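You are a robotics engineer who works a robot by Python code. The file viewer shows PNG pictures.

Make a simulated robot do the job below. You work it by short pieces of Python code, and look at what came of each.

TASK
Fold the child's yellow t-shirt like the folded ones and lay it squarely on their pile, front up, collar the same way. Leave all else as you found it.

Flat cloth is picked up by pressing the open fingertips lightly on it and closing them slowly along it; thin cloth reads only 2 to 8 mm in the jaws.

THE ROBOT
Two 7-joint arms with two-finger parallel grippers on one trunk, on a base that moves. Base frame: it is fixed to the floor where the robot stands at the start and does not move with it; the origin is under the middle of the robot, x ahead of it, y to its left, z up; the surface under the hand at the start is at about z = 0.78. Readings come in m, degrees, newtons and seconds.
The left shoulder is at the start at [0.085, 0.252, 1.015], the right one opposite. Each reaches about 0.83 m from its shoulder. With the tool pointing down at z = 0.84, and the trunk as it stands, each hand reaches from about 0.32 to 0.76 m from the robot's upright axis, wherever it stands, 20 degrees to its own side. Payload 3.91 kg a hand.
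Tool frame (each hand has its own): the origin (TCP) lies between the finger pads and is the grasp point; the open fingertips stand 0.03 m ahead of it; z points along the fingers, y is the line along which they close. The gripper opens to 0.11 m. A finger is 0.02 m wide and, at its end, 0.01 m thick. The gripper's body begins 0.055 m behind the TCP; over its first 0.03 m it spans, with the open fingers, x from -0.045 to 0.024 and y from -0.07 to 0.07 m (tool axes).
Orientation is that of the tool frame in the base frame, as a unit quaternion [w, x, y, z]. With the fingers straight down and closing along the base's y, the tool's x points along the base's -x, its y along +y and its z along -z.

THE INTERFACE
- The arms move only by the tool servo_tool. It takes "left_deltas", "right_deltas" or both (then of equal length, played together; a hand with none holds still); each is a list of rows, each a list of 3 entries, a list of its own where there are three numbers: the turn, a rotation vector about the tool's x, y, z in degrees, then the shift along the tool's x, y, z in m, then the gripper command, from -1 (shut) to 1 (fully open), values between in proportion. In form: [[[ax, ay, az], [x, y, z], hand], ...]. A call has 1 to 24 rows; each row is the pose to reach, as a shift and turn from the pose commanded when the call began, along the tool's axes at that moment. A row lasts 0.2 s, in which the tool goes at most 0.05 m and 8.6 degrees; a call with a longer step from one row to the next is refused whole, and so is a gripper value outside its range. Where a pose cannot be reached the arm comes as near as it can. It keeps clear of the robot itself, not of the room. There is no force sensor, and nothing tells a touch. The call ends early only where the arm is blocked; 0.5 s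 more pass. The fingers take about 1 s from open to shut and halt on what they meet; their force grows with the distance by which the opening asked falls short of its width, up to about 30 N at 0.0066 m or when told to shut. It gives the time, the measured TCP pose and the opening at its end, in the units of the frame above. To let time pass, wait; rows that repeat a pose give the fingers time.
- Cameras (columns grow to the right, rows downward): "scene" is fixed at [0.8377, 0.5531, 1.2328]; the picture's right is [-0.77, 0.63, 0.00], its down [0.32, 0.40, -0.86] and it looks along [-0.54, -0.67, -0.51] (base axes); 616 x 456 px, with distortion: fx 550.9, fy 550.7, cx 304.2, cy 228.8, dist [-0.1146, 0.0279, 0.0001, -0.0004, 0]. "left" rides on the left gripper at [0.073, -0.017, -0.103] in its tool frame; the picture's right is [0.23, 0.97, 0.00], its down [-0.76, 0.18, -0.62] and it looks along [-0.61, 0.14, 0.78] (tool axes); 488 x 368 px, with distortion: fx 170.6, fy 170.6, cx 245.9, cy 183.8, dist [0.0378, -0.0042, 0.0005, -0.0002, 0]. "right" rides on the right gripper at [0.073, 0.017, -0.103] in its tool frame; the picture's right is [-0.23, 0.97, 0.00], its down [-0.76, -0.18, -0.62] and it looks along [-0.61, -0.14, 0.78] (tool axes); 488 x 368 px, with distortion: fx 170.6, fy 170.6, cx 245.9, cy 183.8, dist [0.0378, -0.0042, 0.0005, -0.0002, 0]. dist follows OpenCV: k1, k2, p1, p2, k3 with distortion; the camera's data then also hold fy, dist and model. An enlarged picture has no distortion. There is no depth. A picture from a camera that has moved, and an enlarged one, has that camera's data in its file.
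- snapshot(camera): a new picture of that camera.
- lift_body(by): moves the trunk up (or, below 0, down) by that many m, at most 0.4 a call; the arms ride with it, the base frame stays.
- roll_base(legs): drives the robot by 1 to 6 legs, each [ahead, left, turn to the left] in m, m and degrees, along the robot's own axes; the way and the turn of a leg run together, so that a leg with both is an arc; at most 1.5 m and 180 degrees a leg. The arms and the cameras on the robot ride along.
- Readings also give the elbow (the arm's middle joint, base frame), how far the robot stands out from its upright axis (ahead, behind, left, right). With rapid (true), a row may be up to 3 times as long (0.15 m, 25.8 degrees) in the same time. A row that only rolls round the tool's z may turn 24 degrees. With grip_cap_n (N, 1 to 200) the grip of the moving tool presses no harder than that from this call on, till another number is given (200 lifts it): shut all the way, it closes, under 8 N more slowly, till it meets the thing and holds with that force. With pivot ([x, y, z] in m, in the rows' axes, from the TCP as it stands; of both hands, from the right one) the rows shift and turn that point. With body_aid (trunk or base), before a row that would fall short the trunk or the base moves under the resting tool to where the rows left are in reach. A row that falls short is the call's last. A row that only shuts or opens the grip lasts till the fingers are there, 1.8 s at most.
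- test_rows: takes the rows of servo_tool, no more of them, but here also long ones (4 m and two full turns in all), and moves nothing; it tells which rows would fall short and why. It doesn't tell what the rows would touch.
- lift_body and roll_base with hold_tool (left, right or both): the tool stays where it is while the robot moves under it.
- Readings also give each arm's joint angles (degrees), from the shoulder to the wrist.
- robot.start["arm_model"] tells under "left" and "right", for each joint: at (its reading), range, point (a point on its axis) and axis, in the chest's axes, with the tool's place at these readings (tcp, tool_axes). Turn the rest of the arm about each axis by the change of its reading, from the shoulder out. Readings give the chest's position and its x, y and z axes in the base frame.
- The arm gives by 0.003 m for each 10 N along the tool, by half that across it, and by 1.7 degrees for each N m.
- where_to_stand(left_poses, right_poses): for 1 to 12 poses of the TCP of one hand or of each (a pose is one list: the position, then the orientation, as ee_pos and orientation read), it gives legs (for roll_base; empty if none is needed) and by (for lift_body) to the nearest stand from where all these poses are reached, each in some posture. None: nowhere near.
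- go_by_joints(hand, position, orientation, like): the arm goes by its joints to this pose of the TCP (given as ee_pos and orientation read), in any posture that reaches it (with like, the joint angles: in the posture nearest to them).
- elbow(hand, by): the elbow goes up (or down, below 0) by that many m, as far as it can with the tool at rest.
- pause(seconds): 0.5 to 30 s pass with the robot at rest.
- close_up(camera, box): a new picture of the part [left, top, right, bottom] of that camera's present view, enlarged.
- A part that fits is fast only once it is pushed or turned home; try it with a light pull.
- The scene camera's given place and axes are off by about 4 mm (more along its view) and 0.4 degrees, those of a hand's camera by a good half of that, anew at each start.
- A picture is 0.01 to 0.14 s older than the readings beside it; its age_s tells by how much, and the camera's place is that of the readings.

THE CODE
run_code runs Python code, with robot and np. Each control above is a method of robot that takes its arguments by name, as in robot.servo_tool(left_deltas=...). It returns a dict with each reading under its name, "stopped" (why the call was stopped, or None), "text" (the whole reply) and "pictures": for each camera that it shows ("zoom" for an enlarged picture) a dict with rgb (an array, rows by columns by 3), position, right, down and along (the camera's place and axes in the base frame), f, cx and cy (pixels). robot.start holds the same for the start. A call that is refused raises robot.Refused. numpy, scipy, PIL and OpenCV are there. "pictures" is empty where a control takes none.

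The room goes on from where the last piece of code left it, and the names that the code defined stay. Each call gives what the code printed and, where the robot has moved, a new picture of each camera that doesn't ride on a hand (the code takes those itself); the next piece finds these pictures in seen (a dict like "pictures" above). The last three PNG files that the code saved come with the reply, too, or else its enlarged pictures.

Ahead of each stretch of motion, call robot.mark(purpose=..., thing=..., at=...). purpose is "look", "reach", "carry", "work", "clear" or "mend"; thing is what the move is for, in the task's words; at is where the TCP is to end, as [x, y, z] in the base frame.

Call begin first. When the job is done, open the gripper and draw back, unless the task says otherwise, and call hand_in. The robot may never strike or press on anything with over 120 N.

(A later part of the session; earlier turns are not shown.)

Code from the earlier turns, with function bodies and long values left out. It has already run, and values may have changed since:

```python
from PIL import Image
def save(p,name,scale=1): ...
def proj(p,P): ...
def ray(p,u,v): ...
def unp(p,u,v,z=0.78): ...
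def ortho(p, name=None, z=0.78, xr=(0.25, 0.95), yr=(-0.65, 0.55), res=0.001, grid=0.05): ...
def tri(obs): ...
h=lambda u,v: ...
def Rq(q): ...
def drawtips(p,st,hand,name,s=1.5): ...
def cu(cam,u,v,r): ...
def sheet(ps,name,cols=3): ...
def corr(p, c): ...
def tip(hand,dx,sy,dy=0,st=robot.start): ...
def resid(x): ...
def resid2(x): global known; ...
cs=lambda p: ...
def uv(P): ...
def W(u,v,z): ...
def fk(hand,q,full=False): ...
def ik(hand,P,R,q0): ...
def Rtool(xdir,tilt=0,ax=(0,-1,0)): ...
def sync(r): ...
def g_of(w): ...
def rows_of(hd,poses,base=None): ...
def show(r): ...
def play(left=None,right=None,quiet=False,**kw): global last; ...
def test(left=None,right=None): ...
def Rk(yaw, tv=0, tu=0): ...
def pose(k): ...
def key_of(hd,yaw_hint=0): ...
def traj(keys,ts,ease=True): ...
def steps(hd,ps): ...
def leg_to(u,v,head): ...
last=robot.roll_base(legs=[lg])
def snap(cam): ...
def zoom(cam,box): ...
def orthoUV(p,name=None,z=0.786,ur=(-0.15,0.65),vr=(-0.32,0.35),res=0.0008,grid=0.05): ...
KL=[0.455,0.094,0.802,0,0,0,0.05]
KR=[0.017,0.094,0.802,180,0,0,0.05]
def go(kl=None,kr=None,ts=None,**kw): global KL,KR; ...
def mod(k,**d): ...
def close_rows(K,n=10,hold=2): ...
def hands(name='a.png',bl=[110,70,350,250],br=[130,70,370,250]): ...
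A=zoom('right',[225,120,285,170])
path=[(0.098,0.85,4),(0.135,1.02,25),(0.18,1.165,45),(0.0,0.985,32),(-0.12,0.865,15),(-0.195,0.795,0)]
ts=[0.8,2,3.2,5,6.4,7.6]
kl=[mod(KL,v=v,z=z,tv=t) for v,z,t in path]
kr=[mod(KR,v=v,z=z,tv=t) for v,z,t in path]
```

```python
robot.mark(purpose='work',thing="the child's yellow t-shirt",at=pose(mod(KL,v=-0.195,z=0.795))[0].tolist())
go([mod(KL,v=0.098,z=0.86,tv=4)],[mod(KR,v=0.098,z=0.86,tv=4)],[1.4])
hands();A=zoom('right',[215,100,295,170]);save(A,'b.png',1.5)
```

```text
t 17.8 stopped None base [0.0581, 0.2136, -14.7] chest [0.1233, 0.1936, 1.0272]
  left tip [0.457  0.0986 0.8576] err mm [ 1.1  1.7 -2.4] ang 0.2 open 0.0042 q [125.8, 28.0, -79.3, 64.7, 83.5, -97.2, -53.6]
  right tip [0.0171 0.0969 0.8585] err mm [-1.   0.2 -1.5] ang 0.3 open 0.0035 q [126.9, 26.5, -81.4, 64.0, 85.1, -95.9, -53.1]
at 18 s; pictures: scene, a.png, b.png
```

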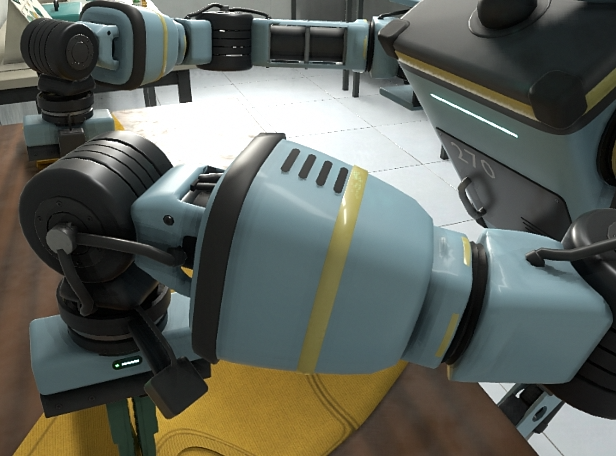

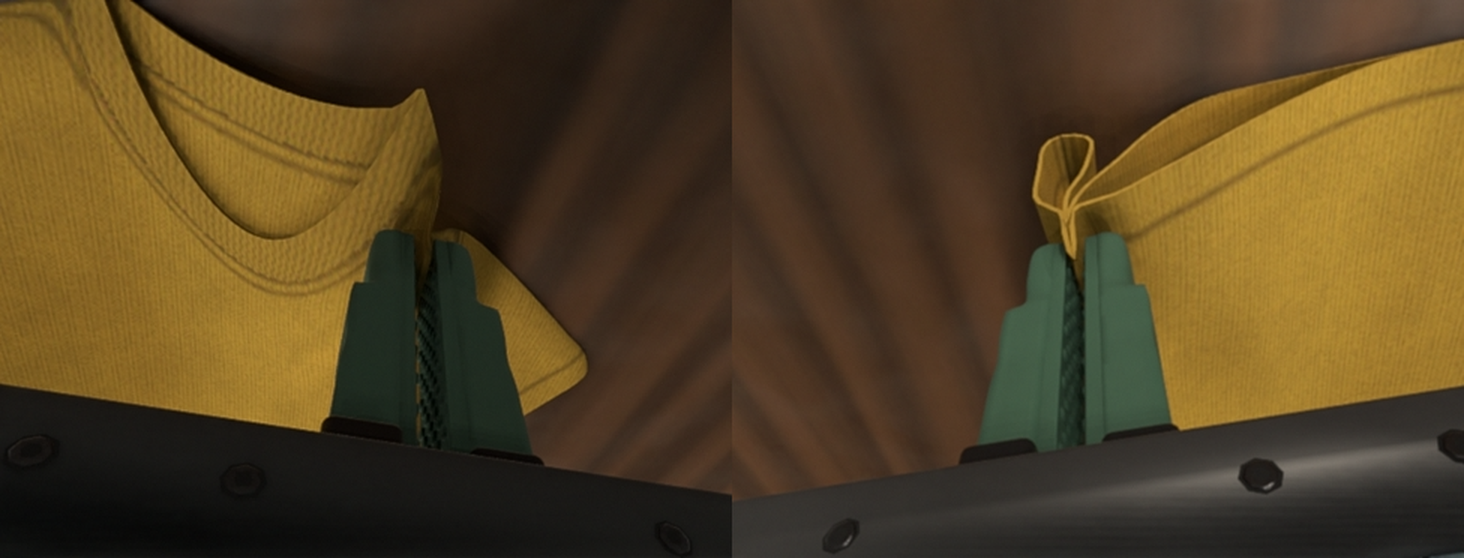

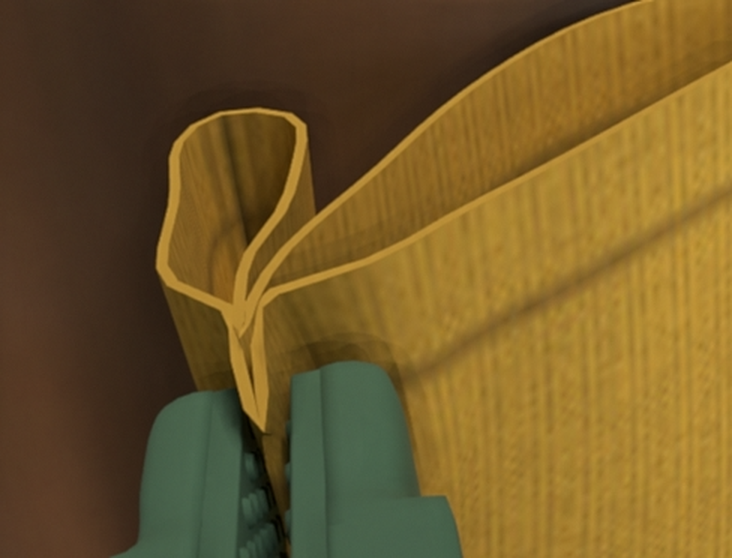

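```python
path=[(0.135,1.02,25),(0.18,1.165,45)]
go([mod(KL,v=v,z=z,tv=t) for v,z,t in path],[mod(KR,v=v,z=z,tv=t) for v,z,t in path],[1.8,3.6])
hands(bl=[0,0,488,368],br=[0,0,488,368]);S2=snap('scene');save(S2,'b.png',1.6)
```

```text
t 22.6 stopped None base [0.0581, 0.2137, -14.6] chest [0.1234, 0.1938, 1.0271]
  left tip [0.4575 0.1801 1.164 ] err mm [ 0.7  2.4 -1.1] ang 0.3 open 0.0037 q [147.9, 23.2, -72.2, 55.6, 68.2, -85.4, -59.9]
  right tip [0.0168 0.1803 1.166 ] err mm [ 0.3 -0.3  1. ] ang 0.2 open 0.0035 q [149.3, 21.3, -75.1, 53.9, 70.5, -84.3, -59.4]
at 23 s; pictures: scene, a.png, b.png
```

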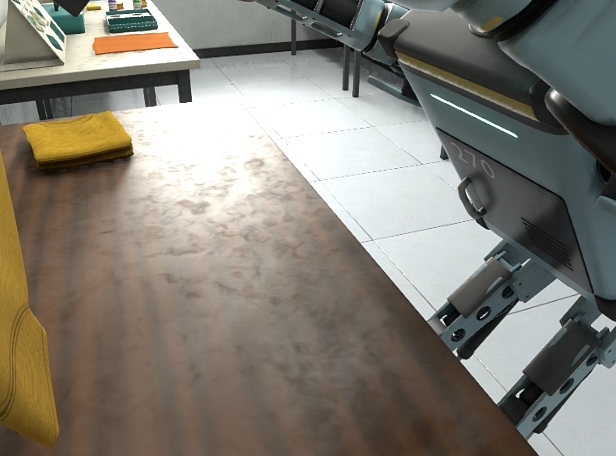

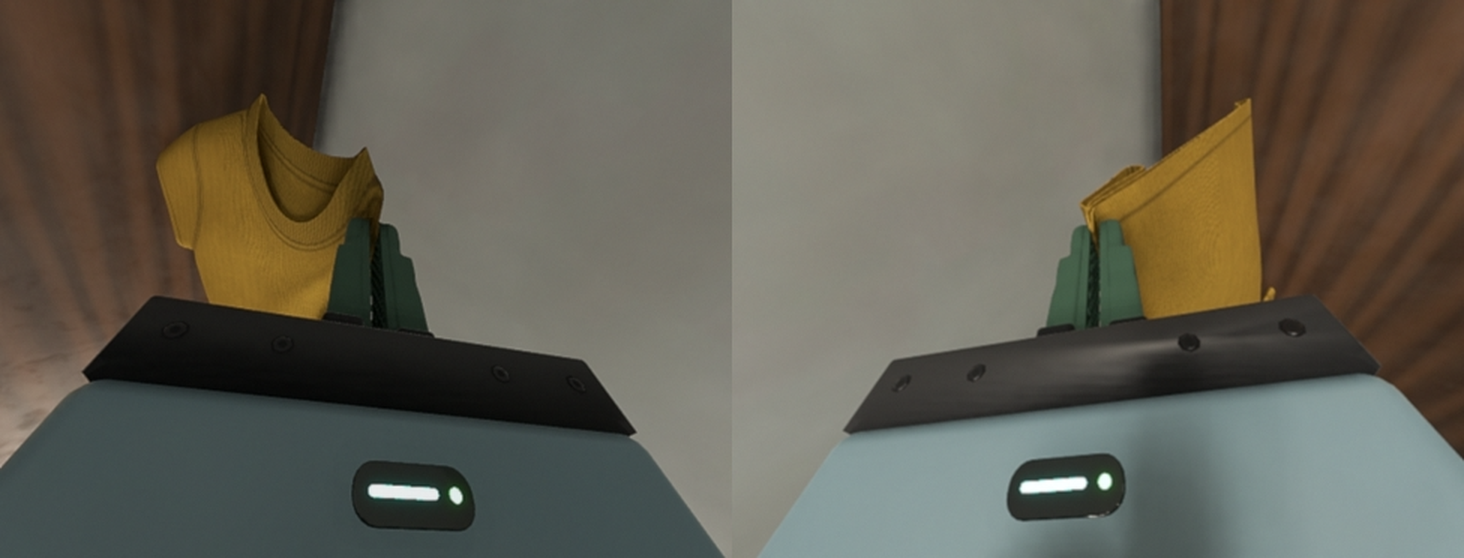

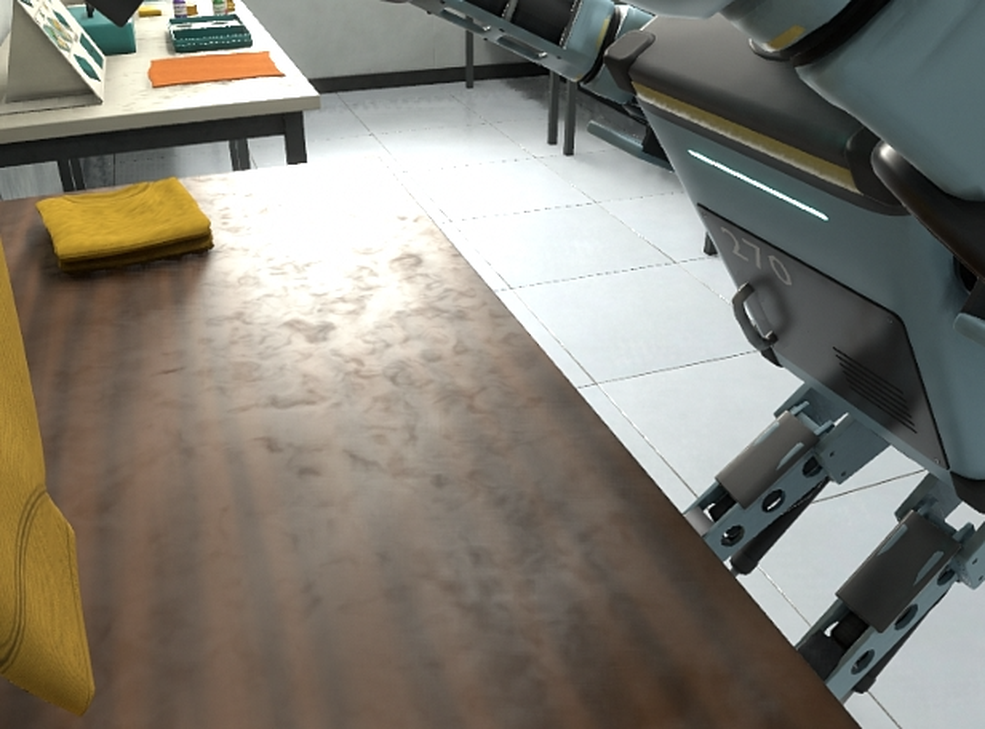

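```python
L2=snap('left');R2=snap('right')
for s,l in(((82,714),(157,163)),((72,530),(181,245)),((46,487),(194,250))):
    X,e=tri([(S2,s[0]/1.6,s[1]/1.6),(L2,l[0]/1.5,l[1]/1.5)]);print(uv(X),e)
A=zoom('left',[90,50,270,210]);B=zoom('right',[220,50,400,210]);sheet([A,B],'a.png',2)
im=Image.open('a.png');im.resize((im.width*3//2,im.height*3//2),Image.LANCZOS).save('a.png')
```

```text
[0.3616 0.1689 0.7924] [0.0068 0.0068]
[0.2703 0.1552 0.8578] [0.0044 0.0044]
[0.2944 0.1577 0.9112] [0.0053 0.0053]
at 23 s; pictures: a.png
```

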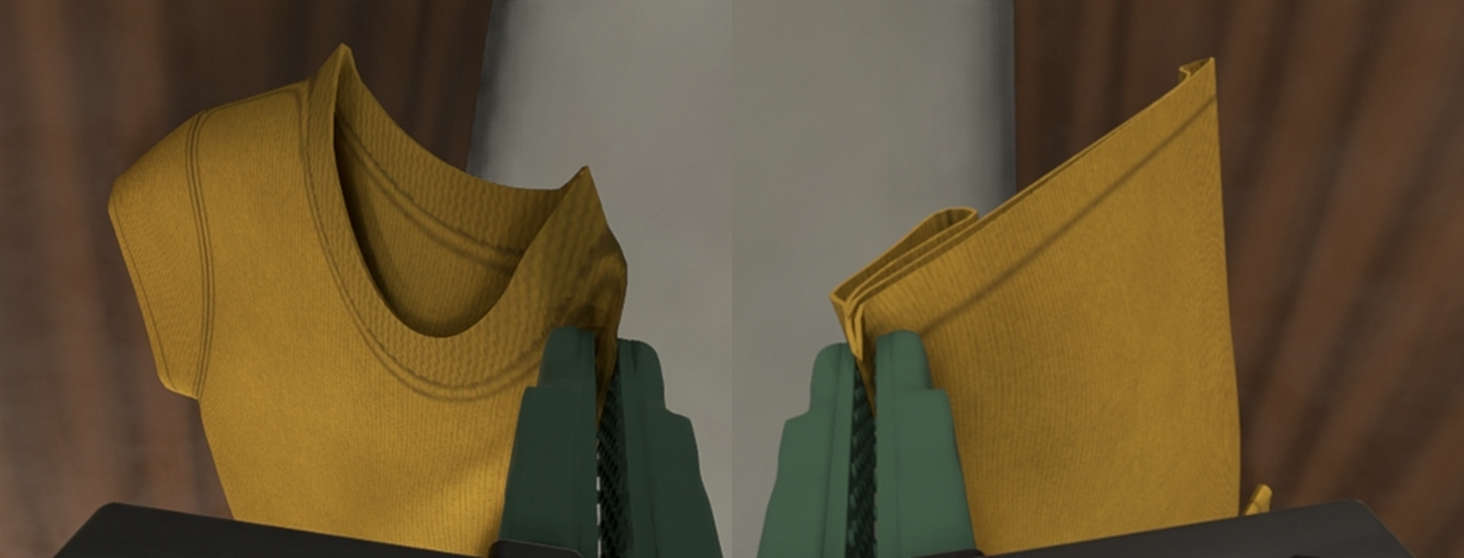

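```python
path=[(0.152,1.145,44),(-0.008,1.0,31),(-0.13,0.875,13),(-0.185,0.825,3)]
kl=[mod(KL,v=v,z=z,tv=t) for v,z,t in path];kr=[mod(KR,v=v,z=z,tv=t) for v,z,t in path]
go(kl,kr,[0.8,2.4,3.8,4.8])
hands(bl=[0,0,488,368],br=[0,0,488,368]);S2=snap('scene');orthoUV(S2,'b.png')
```

```text
t 28.2 stopped None base [0.0581, 0.2136, -14.7] chest [0.1232, 0.1937, 1.0273]
  left tip [ 0.4554 -0.1841  0.8235] err mm [ 1.   0.2 -1.5] ang 0.2 open 0.0036 q [121.9, 57.9, -80.4, 136.8, 91.2, -95.4, -10.8]
  right tip [ 0.0168 -0.1854  0.8254] err mm [-0.5 -0.   0.4] ang 0.2 open 0.0033 q [125.0, 55.8, -83.8, 136.3, 91.4, -93.9, -9.8]
at 29 s; pictures: scene, a.png, b.png
```

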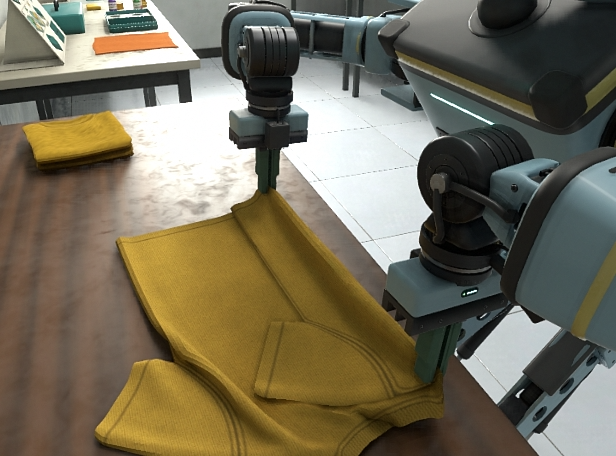

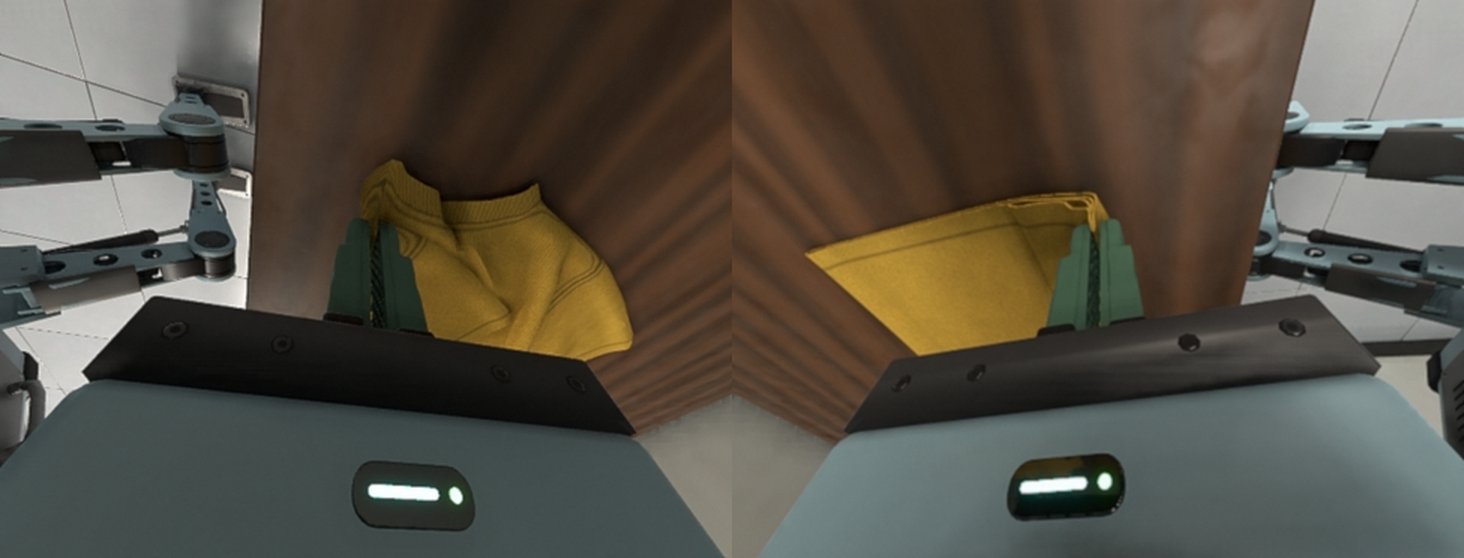

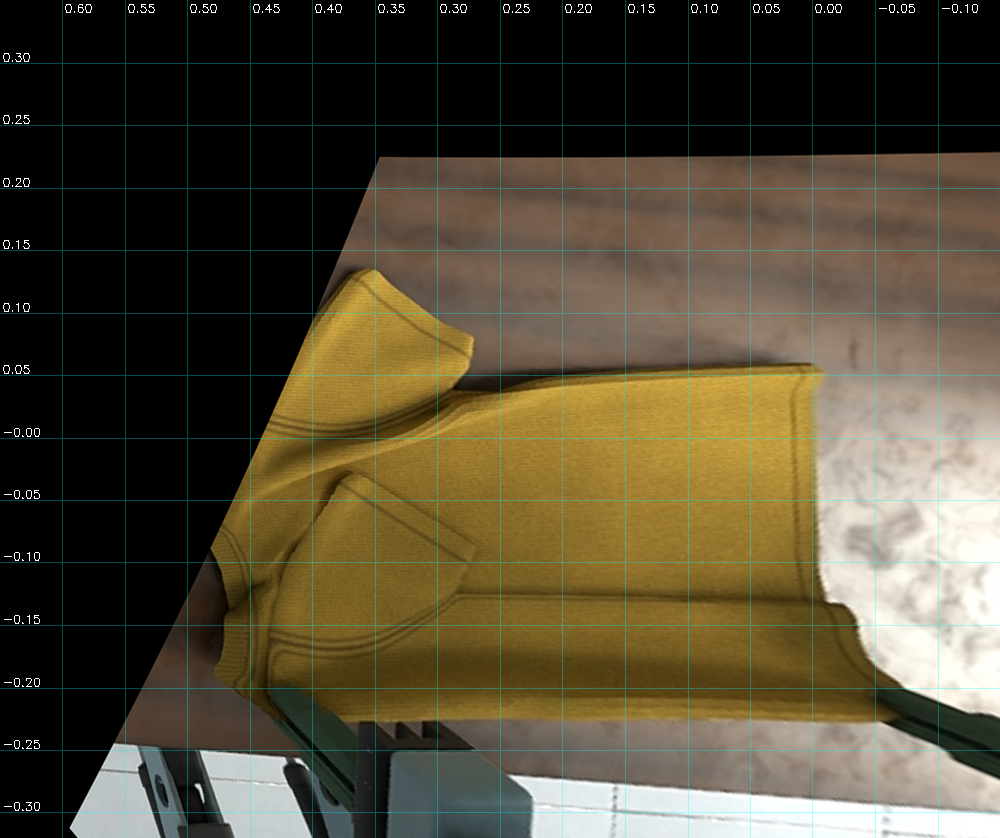

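```python
go([mod(KL,u=0.457,v=-0.208,z=0.797,tv=0)],[mod(KR,v=-0.205,z=0.797,tv=0)],[1.0])
A=zoom('scene',[80,270,460,456]);save(A,'a.png',2);S2=snap('scene');orthoUV(S2,'b.png');hands('c.png',bl=[200,80,440,260],br=[130,70,370,250])
```

```text
t 30.8 stopped None base [0.0581, 0.2136, -14.6] chest [0.1232, 0.1937, 1.0274]
  left tip [ 0.4586 -0.2077  0.7963] err mm [ 0.6  1.3 -0.7] ang 0.3 open 0.0036 q [118.2, 59.5, -82.3, 139.6, 89.0, -93.9, -9.6]
  right tip [ 0.0172 -0.2037  0.7963] err mm [ 1.3 -0.1 -0.7] ang 0.1 open 0.0033 q [121.3, 56.3, -85.7, 138.1, 89.4, -92.4, -8.6]
at 31 s; pictures: scene, a.png, b.png, c.png
```

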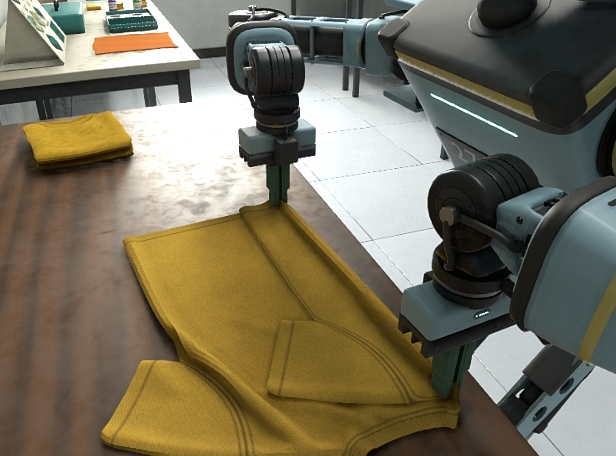

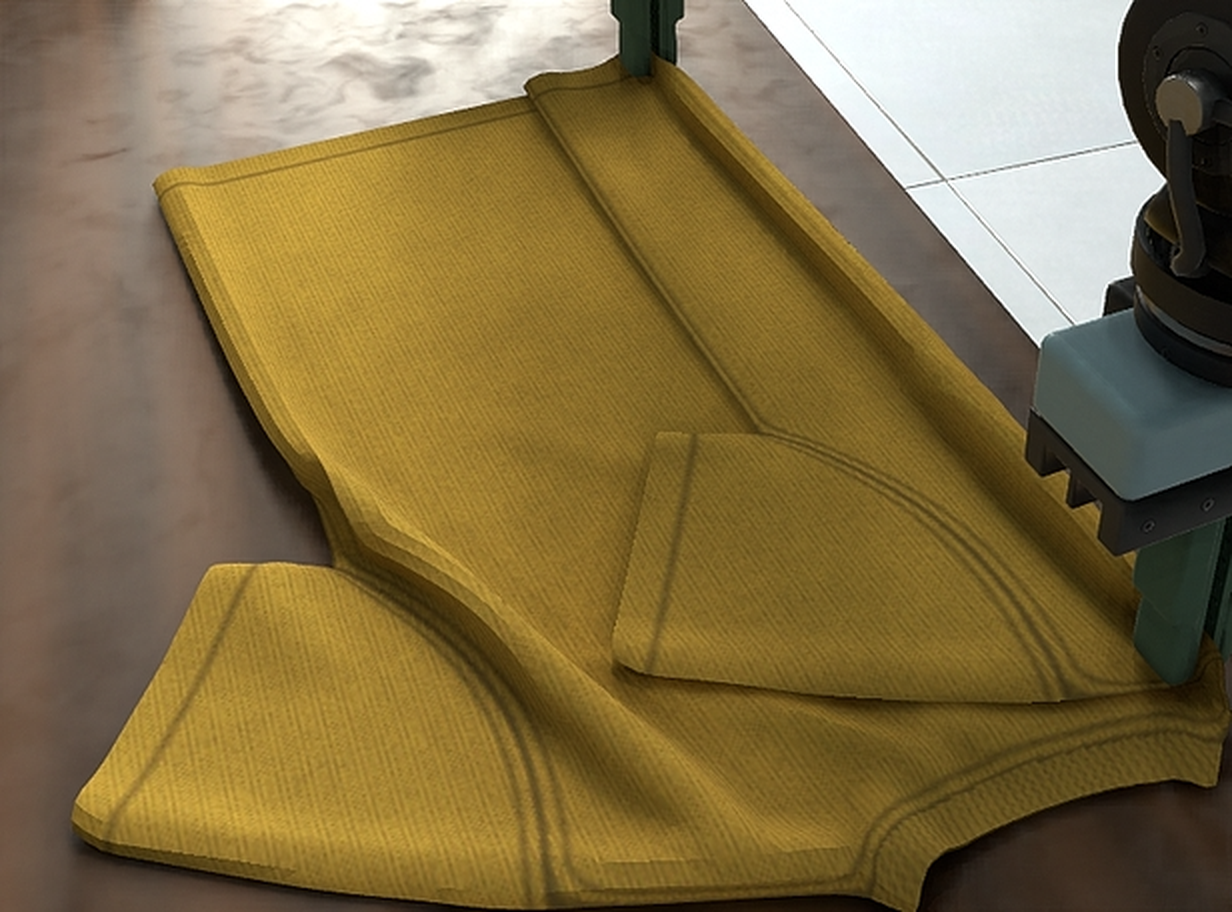

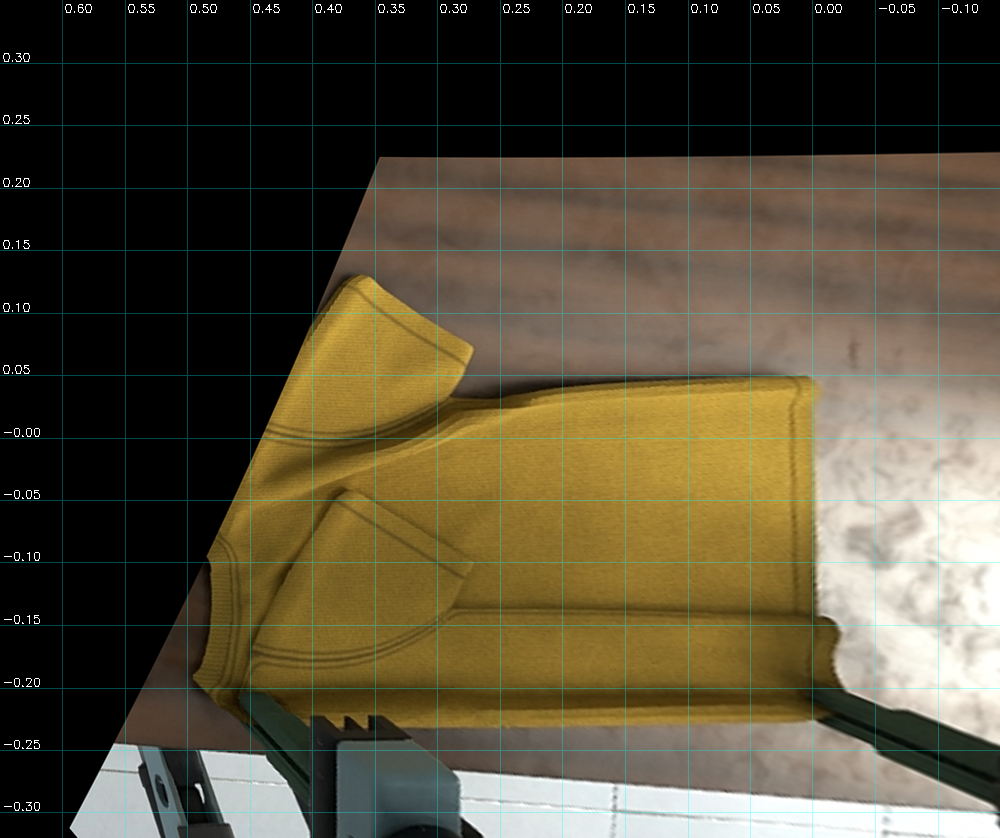

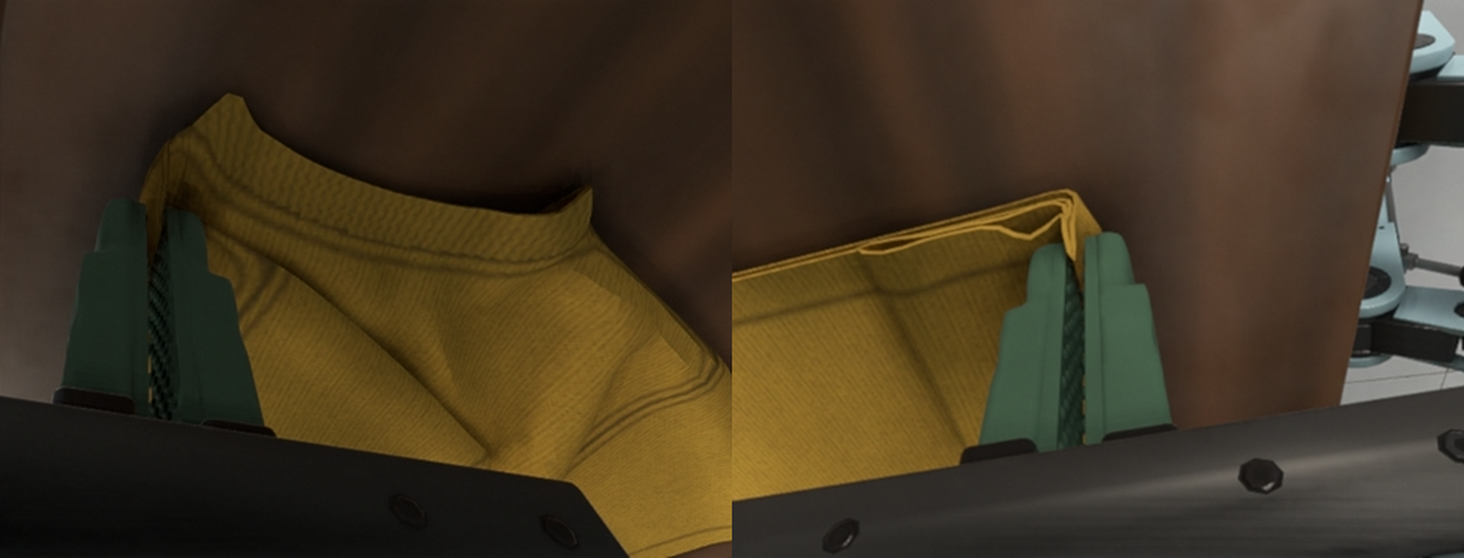

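```python
robot.mark(purpose='clear',thing="the child's yellow t-shirt",at=pose(mod(KL,z=0.85))[0].tolist())
go([mod(KL,v=-0.214,z=0.80,w=0.028),mod(KL,v=-0.214,z=0.85,w=0.04)],[mod(KR,v=-0.212,z=0.80,w=0.028),mod(KR,v=-0.212,z=0.85,w=0.04)],[0.8,1.6],quiet=True)
S3=snap('scene');orthoUV(S3,'b.png');A=zoom('scene',[80,190,480,456]);save(A,'a.png',2);show(last)
```

```text
t 33.1 stopped None base [0.0581, 0.2136, -14.7] chest [0.1225, 0.1948, 1.029]
  left tip [ 0.459  -0.2133  0.8489] err mm [ 1.3  1.8 -1.1] ang 0.3 open 0.0397 q [123.6, 59.1, -76.8, 139.6, 99.1, -98.2, -8.7]
  right tip [ 0.0167 -0.2118  0.8492] err mm [-0.  -0.3 -0.8] ang 0.3 open 0.0392 q [127.7, 56.5, -81.3, 138.8, 99.3, -96.1, -7.4]
at 33 s; pictures: scene, b.png, a.png
```

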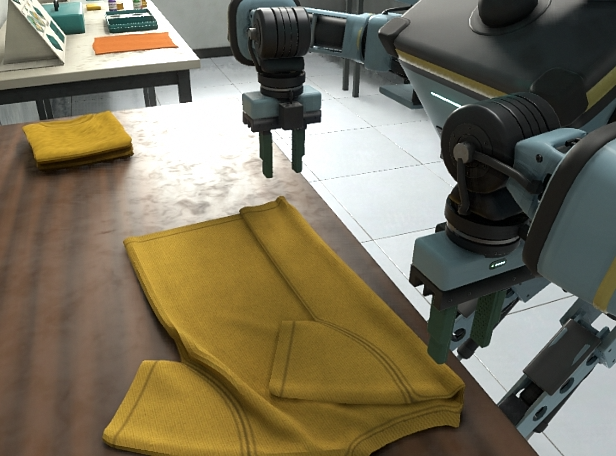

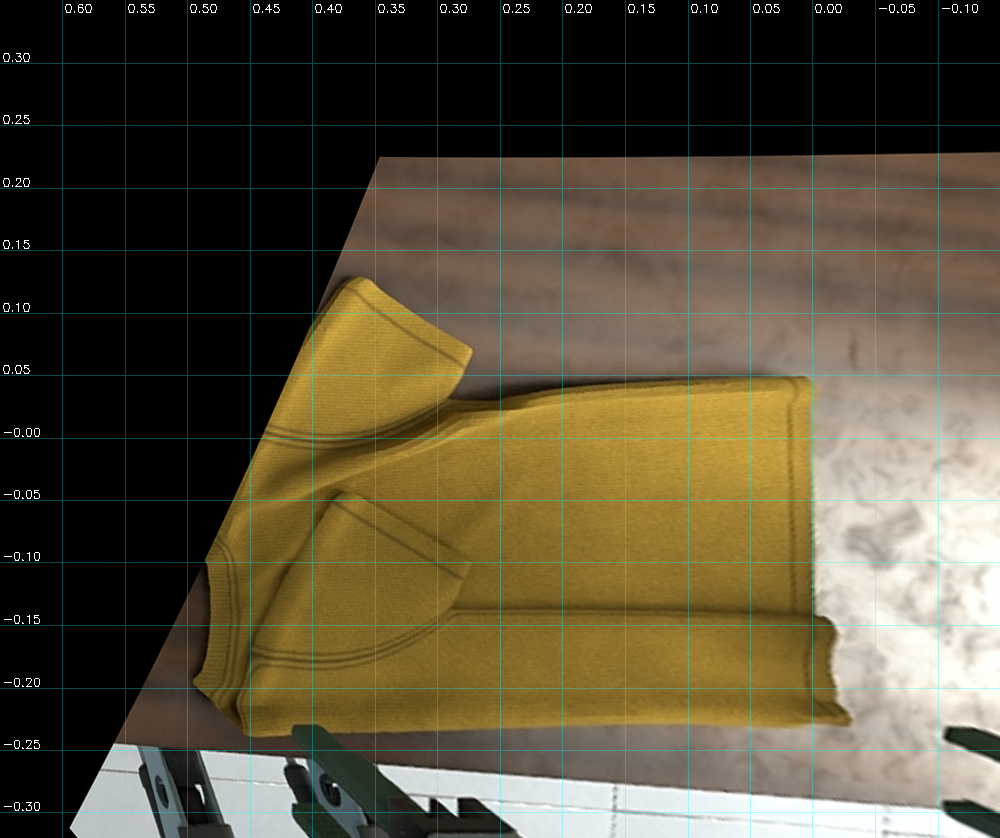

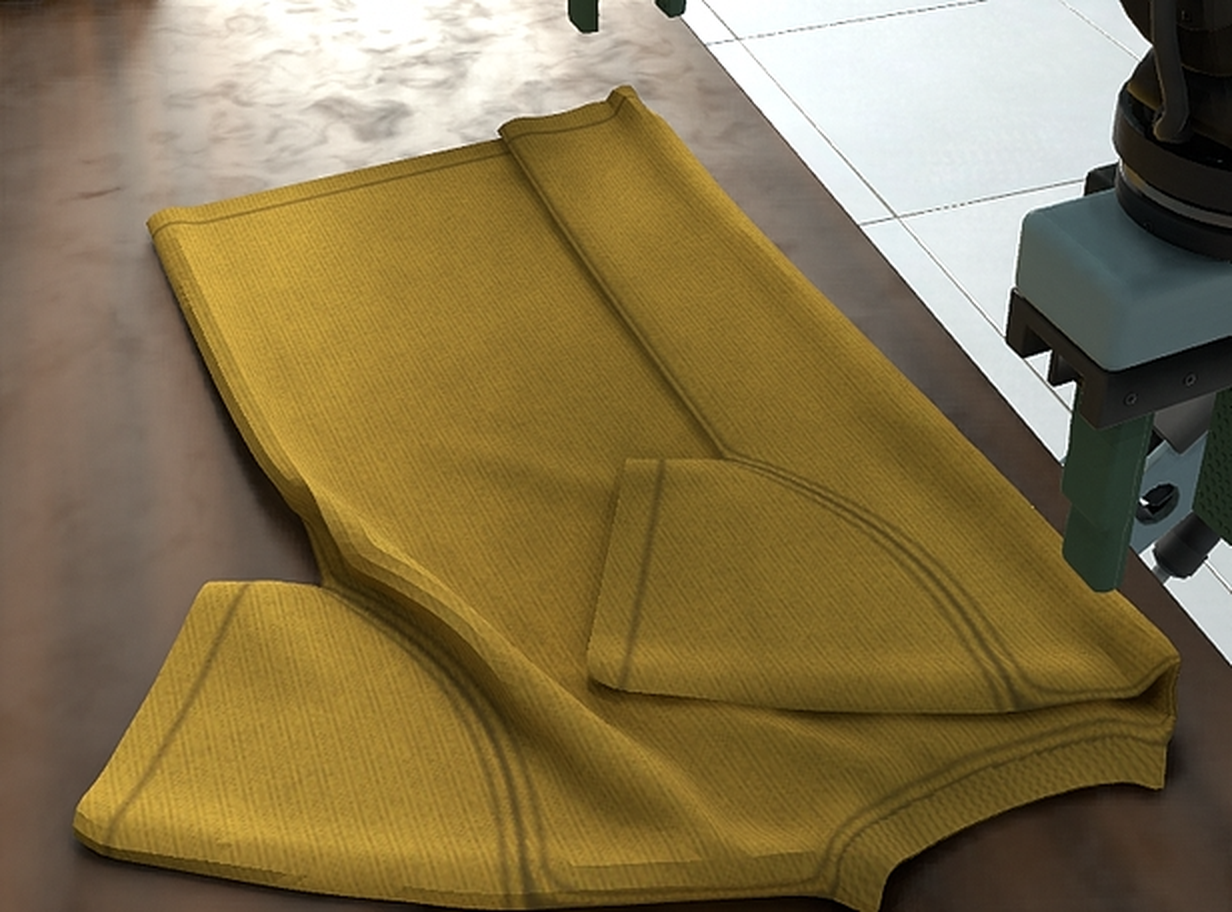

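```python
robot.mark(purpose='reach',thing="the child's yellow t-shirt",at=W(0.358,0.10,0.81).tolist())
go([mod(KL,u=0.385,v=0.04,z=0.855),mod(KL,u=0.358,v=0.10,z=0.808)],[mod(KR,u=0.019,v=-0.02,z=0.855),mod(KR,u=0.02,v=0.026,z=0.808)],[1.6,2.6])
L1=snap('left');R1=snap('right')
hands(bl=[100,40,380,250],br=[110,40,390,250])
Image.fromarray(np.hstack([orthoUV(L1,ur=(0.25,0.55),vr=(-0.25,0.2),res=0.0005),orthoUV(R1,ur=(-0.1,0.2),vr=(-0.25,0.2),res=0.0005)])).save('b.png')
```

```text
t 36.3 stopped None base [0.0581, 0.2136, -14.7] chest [0.123, 0.195, 1.026]
  left tip [0.3605 0.1011 0.8072] err mm [ 1.8  2.2 -0.8] ang 0.2 open 0.0397 q [123.1, 13.6, -83.4, 53.0, 85.0, -94.0, -50.5]
  right tip [0.0197 0.0244 0.8079] err mm [-1.6  0.1 -0.1] ang 0.1 open 0.0392 q [123.0, 35.7, -85.1, 84.6, 88.0, -93.7, -41.5]
at 36 s; pictures: scene, a.png, b.png
```

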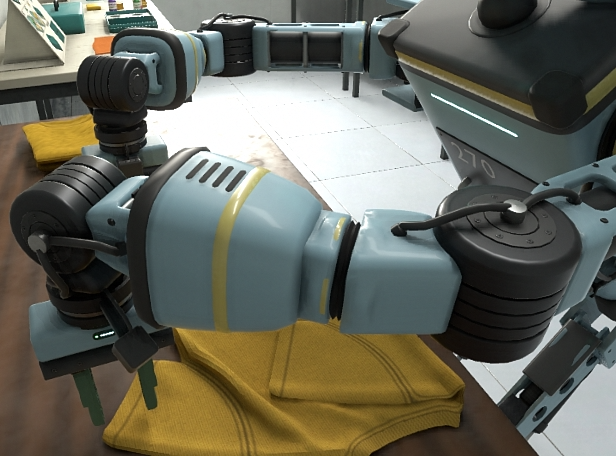

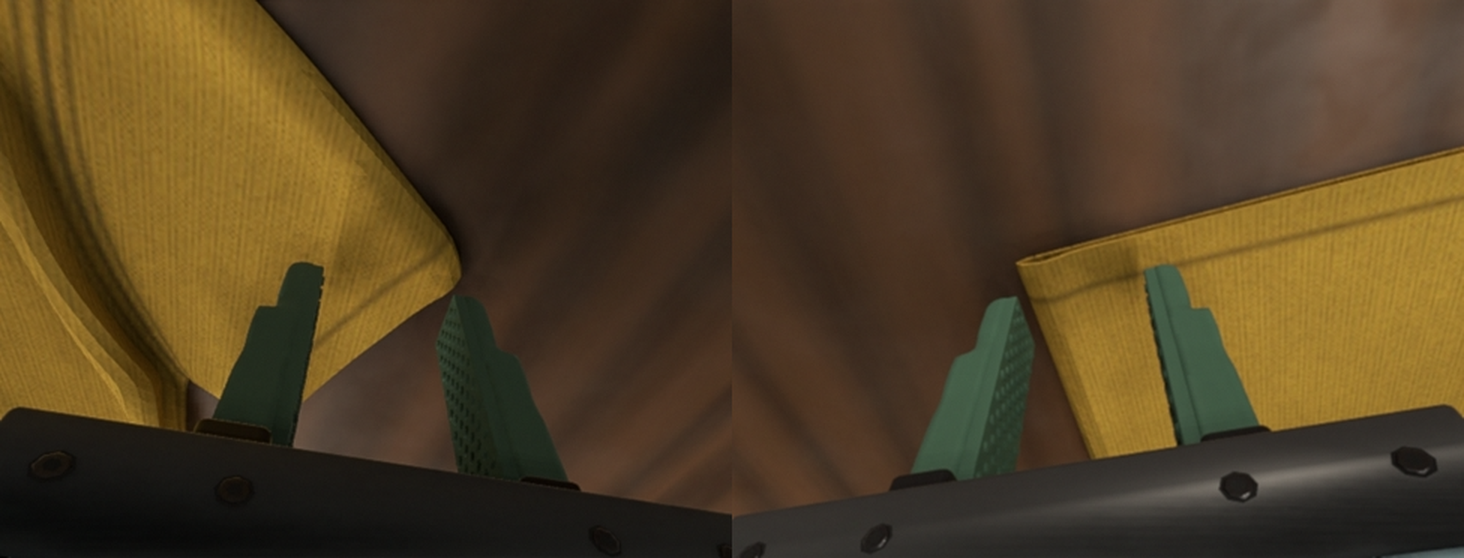

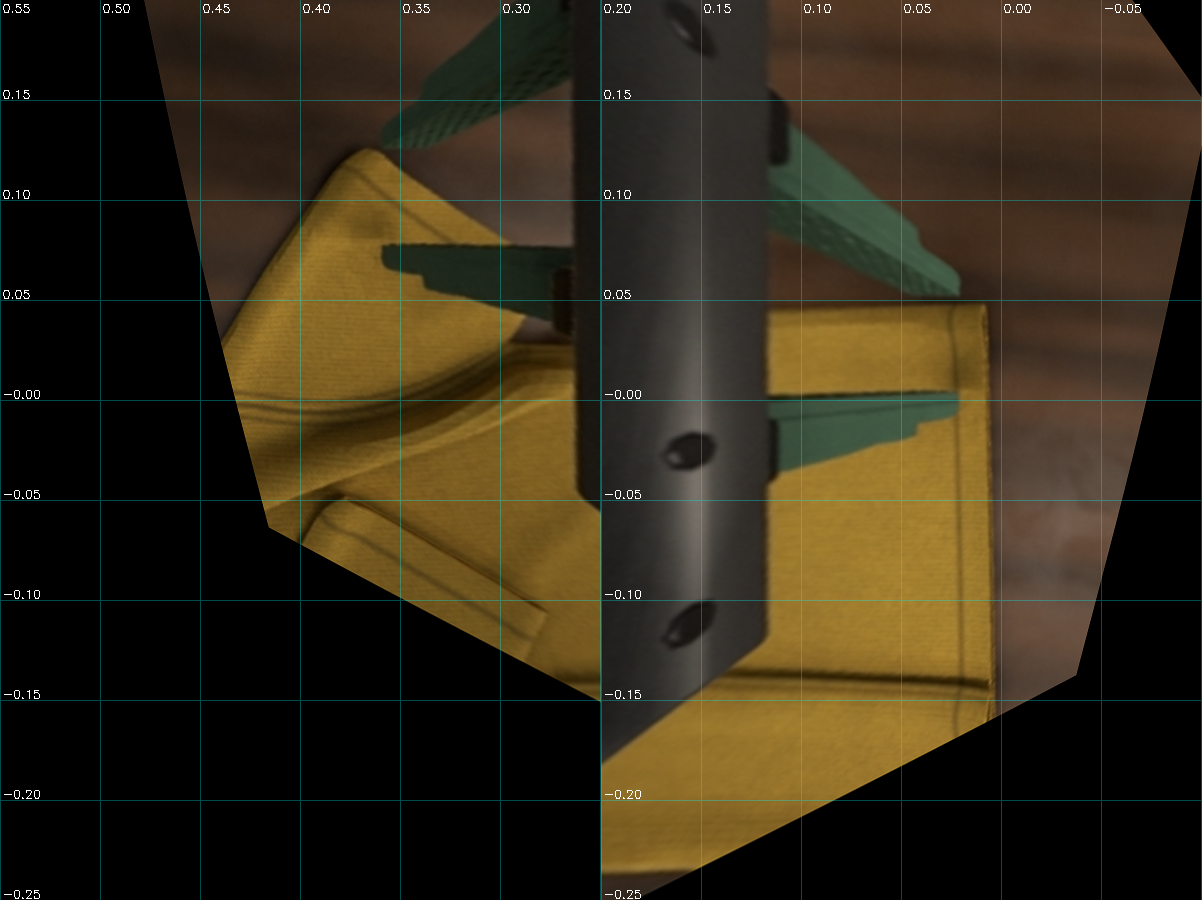

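```python
go([mod(KL,u=0.366,v=0.097,z=0.795),mod(KL,u=0.366,v=0.097,z=0.7802)],[mod(KR,u=0.024,v=0.025,z=0.795),mod(KR,u=0.024,v=0.025,z=0.7805)],[0.6,1.2])
play(close_rows(KL,5,0),close_rows(KR,5,0));KL[6]=0;KR[6]=0
hands(bl=[160,90,310,200],br=[180,90,330,200]);
```

```text
t 37.8 stopped None base [0.0581, 0.2136, -14.7] chest [0.1227, 0.1947, 1.0273]
  left tip [0.3683 0.097  0.7831] err mm [0.6 2.3 2.9] ang 0.2 open 0.0399 q [120.6, 15.3, -83.6, 55.1, 83.7, -91.9, -50.2]
  right tip [0.0243 0.0234 0.7828] err mm [-1.6  0.7  2.3] ang 0.1 open 0.0391 q [121.5, 35.1, -87.1, 84.6, 87.0, -90.5, -40.9]
t 40.1 stopped None base [0.0581, 0.2136, -14.7] chest [0.1228, 0.1946, 1.0268]
  left tip [0.368  0.0975 0.7832] err mm [1.  1.9 3. ] ang 0.2 open 0.0021 q [121.5, 15.3, -85.4, 54.9, 85.4, -91.1, -50.3]
  right tip [0.0258 0.0227 0.7824] err mm [-1.9  2.4  1.9] ang 0.2 open 0.0039 q [121.5, 35.2, -87.0, 84.8, 87.0, -90.6, -40.8]
at 40 s; pictures: scene, a.png
```

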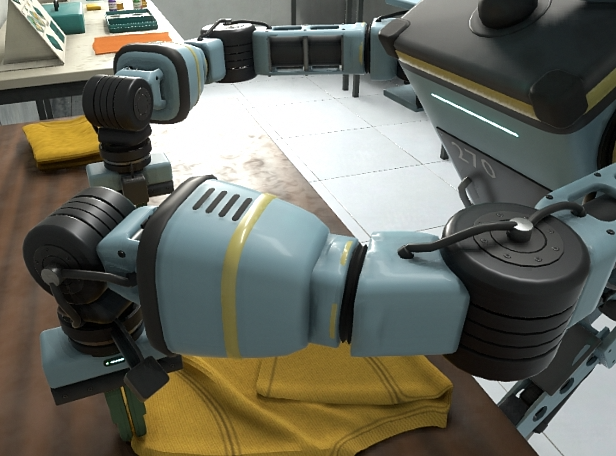

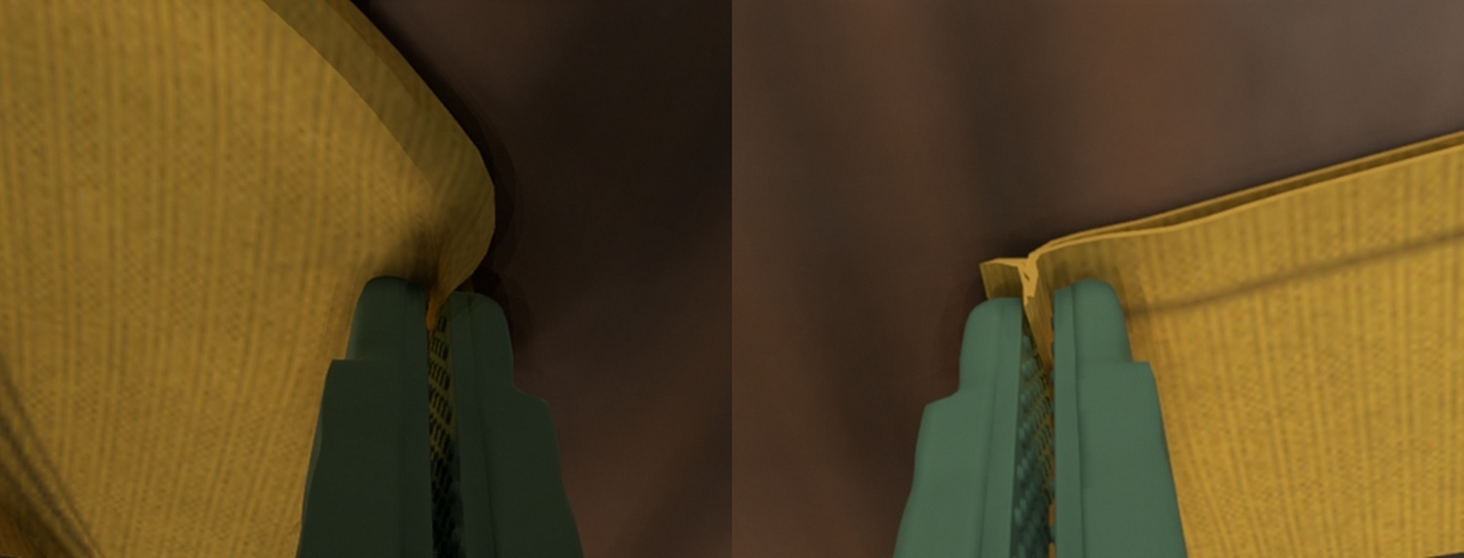

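```python
L1=snap('left');R1=snap('right');S4=snap('scene')
Image.fromarray(np.hstack([orthoUV(L1,ur=(0.25,0.55),vr=(-0.27,0.15),res=0.0005,z=0.788),orthoUV(R1,ur=(-0.1,0.2),vr=(-0.27,0.15),res=0.0005,z=0.788)])).save('b.png')
orthoUV(S4,'a.png',z=0.79,ur=(0.15,0.55),vr=(-0.27,0.15),res=0.0005);
```

```text
at 40 s; pictures: b.png, a.png
```

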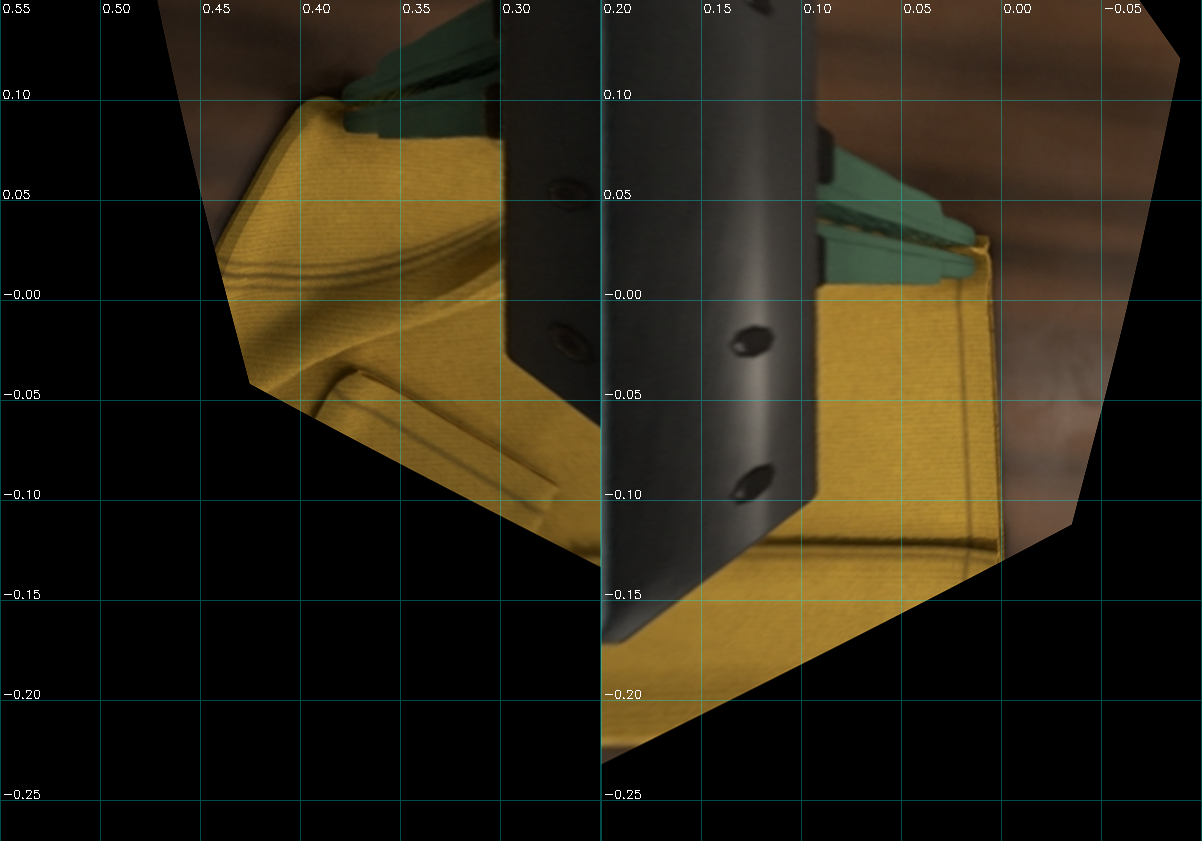

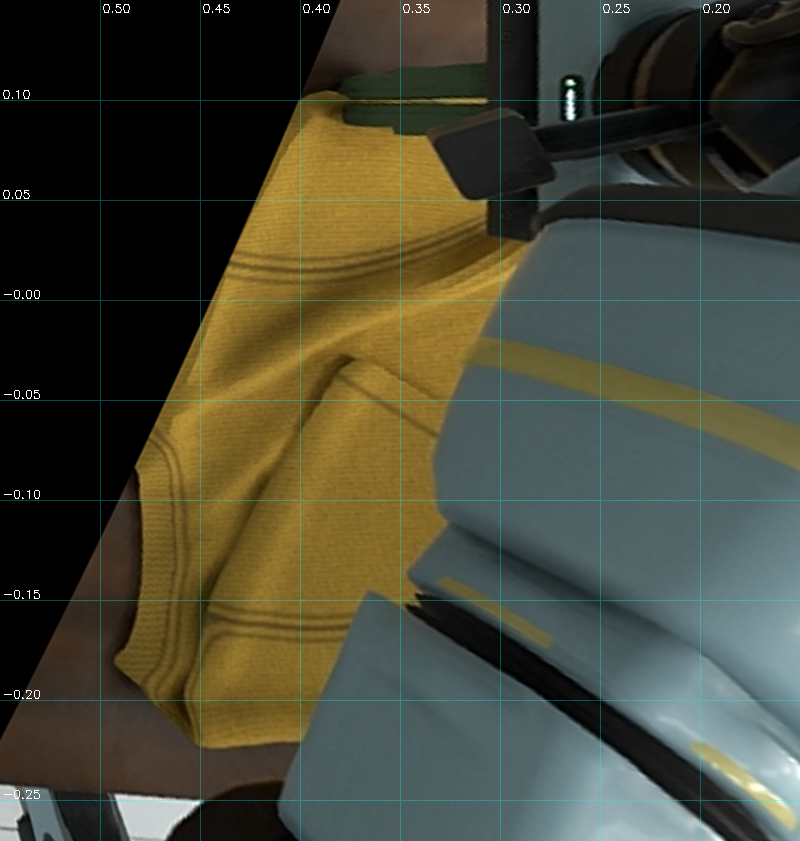

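```python
z0=0.783
pl=[(0.368,0.088,0.035,0),(0.372,0.042,0.085,4),(0.375,-0.02,0.112,10),(0.375,-0.08,0.088,15),(0.375,-0.125,0.048,17)]
pr=[(0.023,0.019,0.016,0),(0.021,0.003,0.033,7),(0.020,-0.02,0.041,17),(0.020,-0.04,0.036,28),(0.020,-0.052,0.025,35)]
kl=[mod(KL,u=u,v=v,z=z0+hh,tv=t) for u,v,hh,t in pl];kr=[mod(KR,u=u,v=v,z=z0+hh,tv=t) for u,v,hh,t in pr]
ts=[0.8,1.6,2.4,3.2,4.2]
test(traj([KL]+kl,[0]+ts),traj([KR]+kr,[0]+ts))
robot.mark(purpose='work',thing="the child's yellow t-shirt",at=pose(mod(kl[-1],v=-0.142,z=0.80))[0].tolist())
go(kl,kr,ts)
A=zoom('scene',[80,190,480,456]);save(A,'b.png',2);hands(bl=[100,40,380,250],br=[110,40,390,250]);
```

```text
every row is in reach
t 44.7 stopped None base [0.0581, 0.2136, -14.7] chest [0.1235, 0.1934, 1.0299]
  left tip [ 0.377  -0.1254  0.8293] err mm [ 0.1  2.1 -1.7] ang 0.3 open 0.0021 q [123.3, 42.0, -83.7, 132.0, 75.8, -94.5, -0.8]
  right tip [ 0.0217 -0.0517  0.8073] err mm [ 0.8  1.5 -0.7] ang 0.2 open 0.0036 q [119.0, 54.2, -89.6, 132.3, 50.2, -82.2, -9.5]
at 45 s; pictures: scene, b.png, a.png
```

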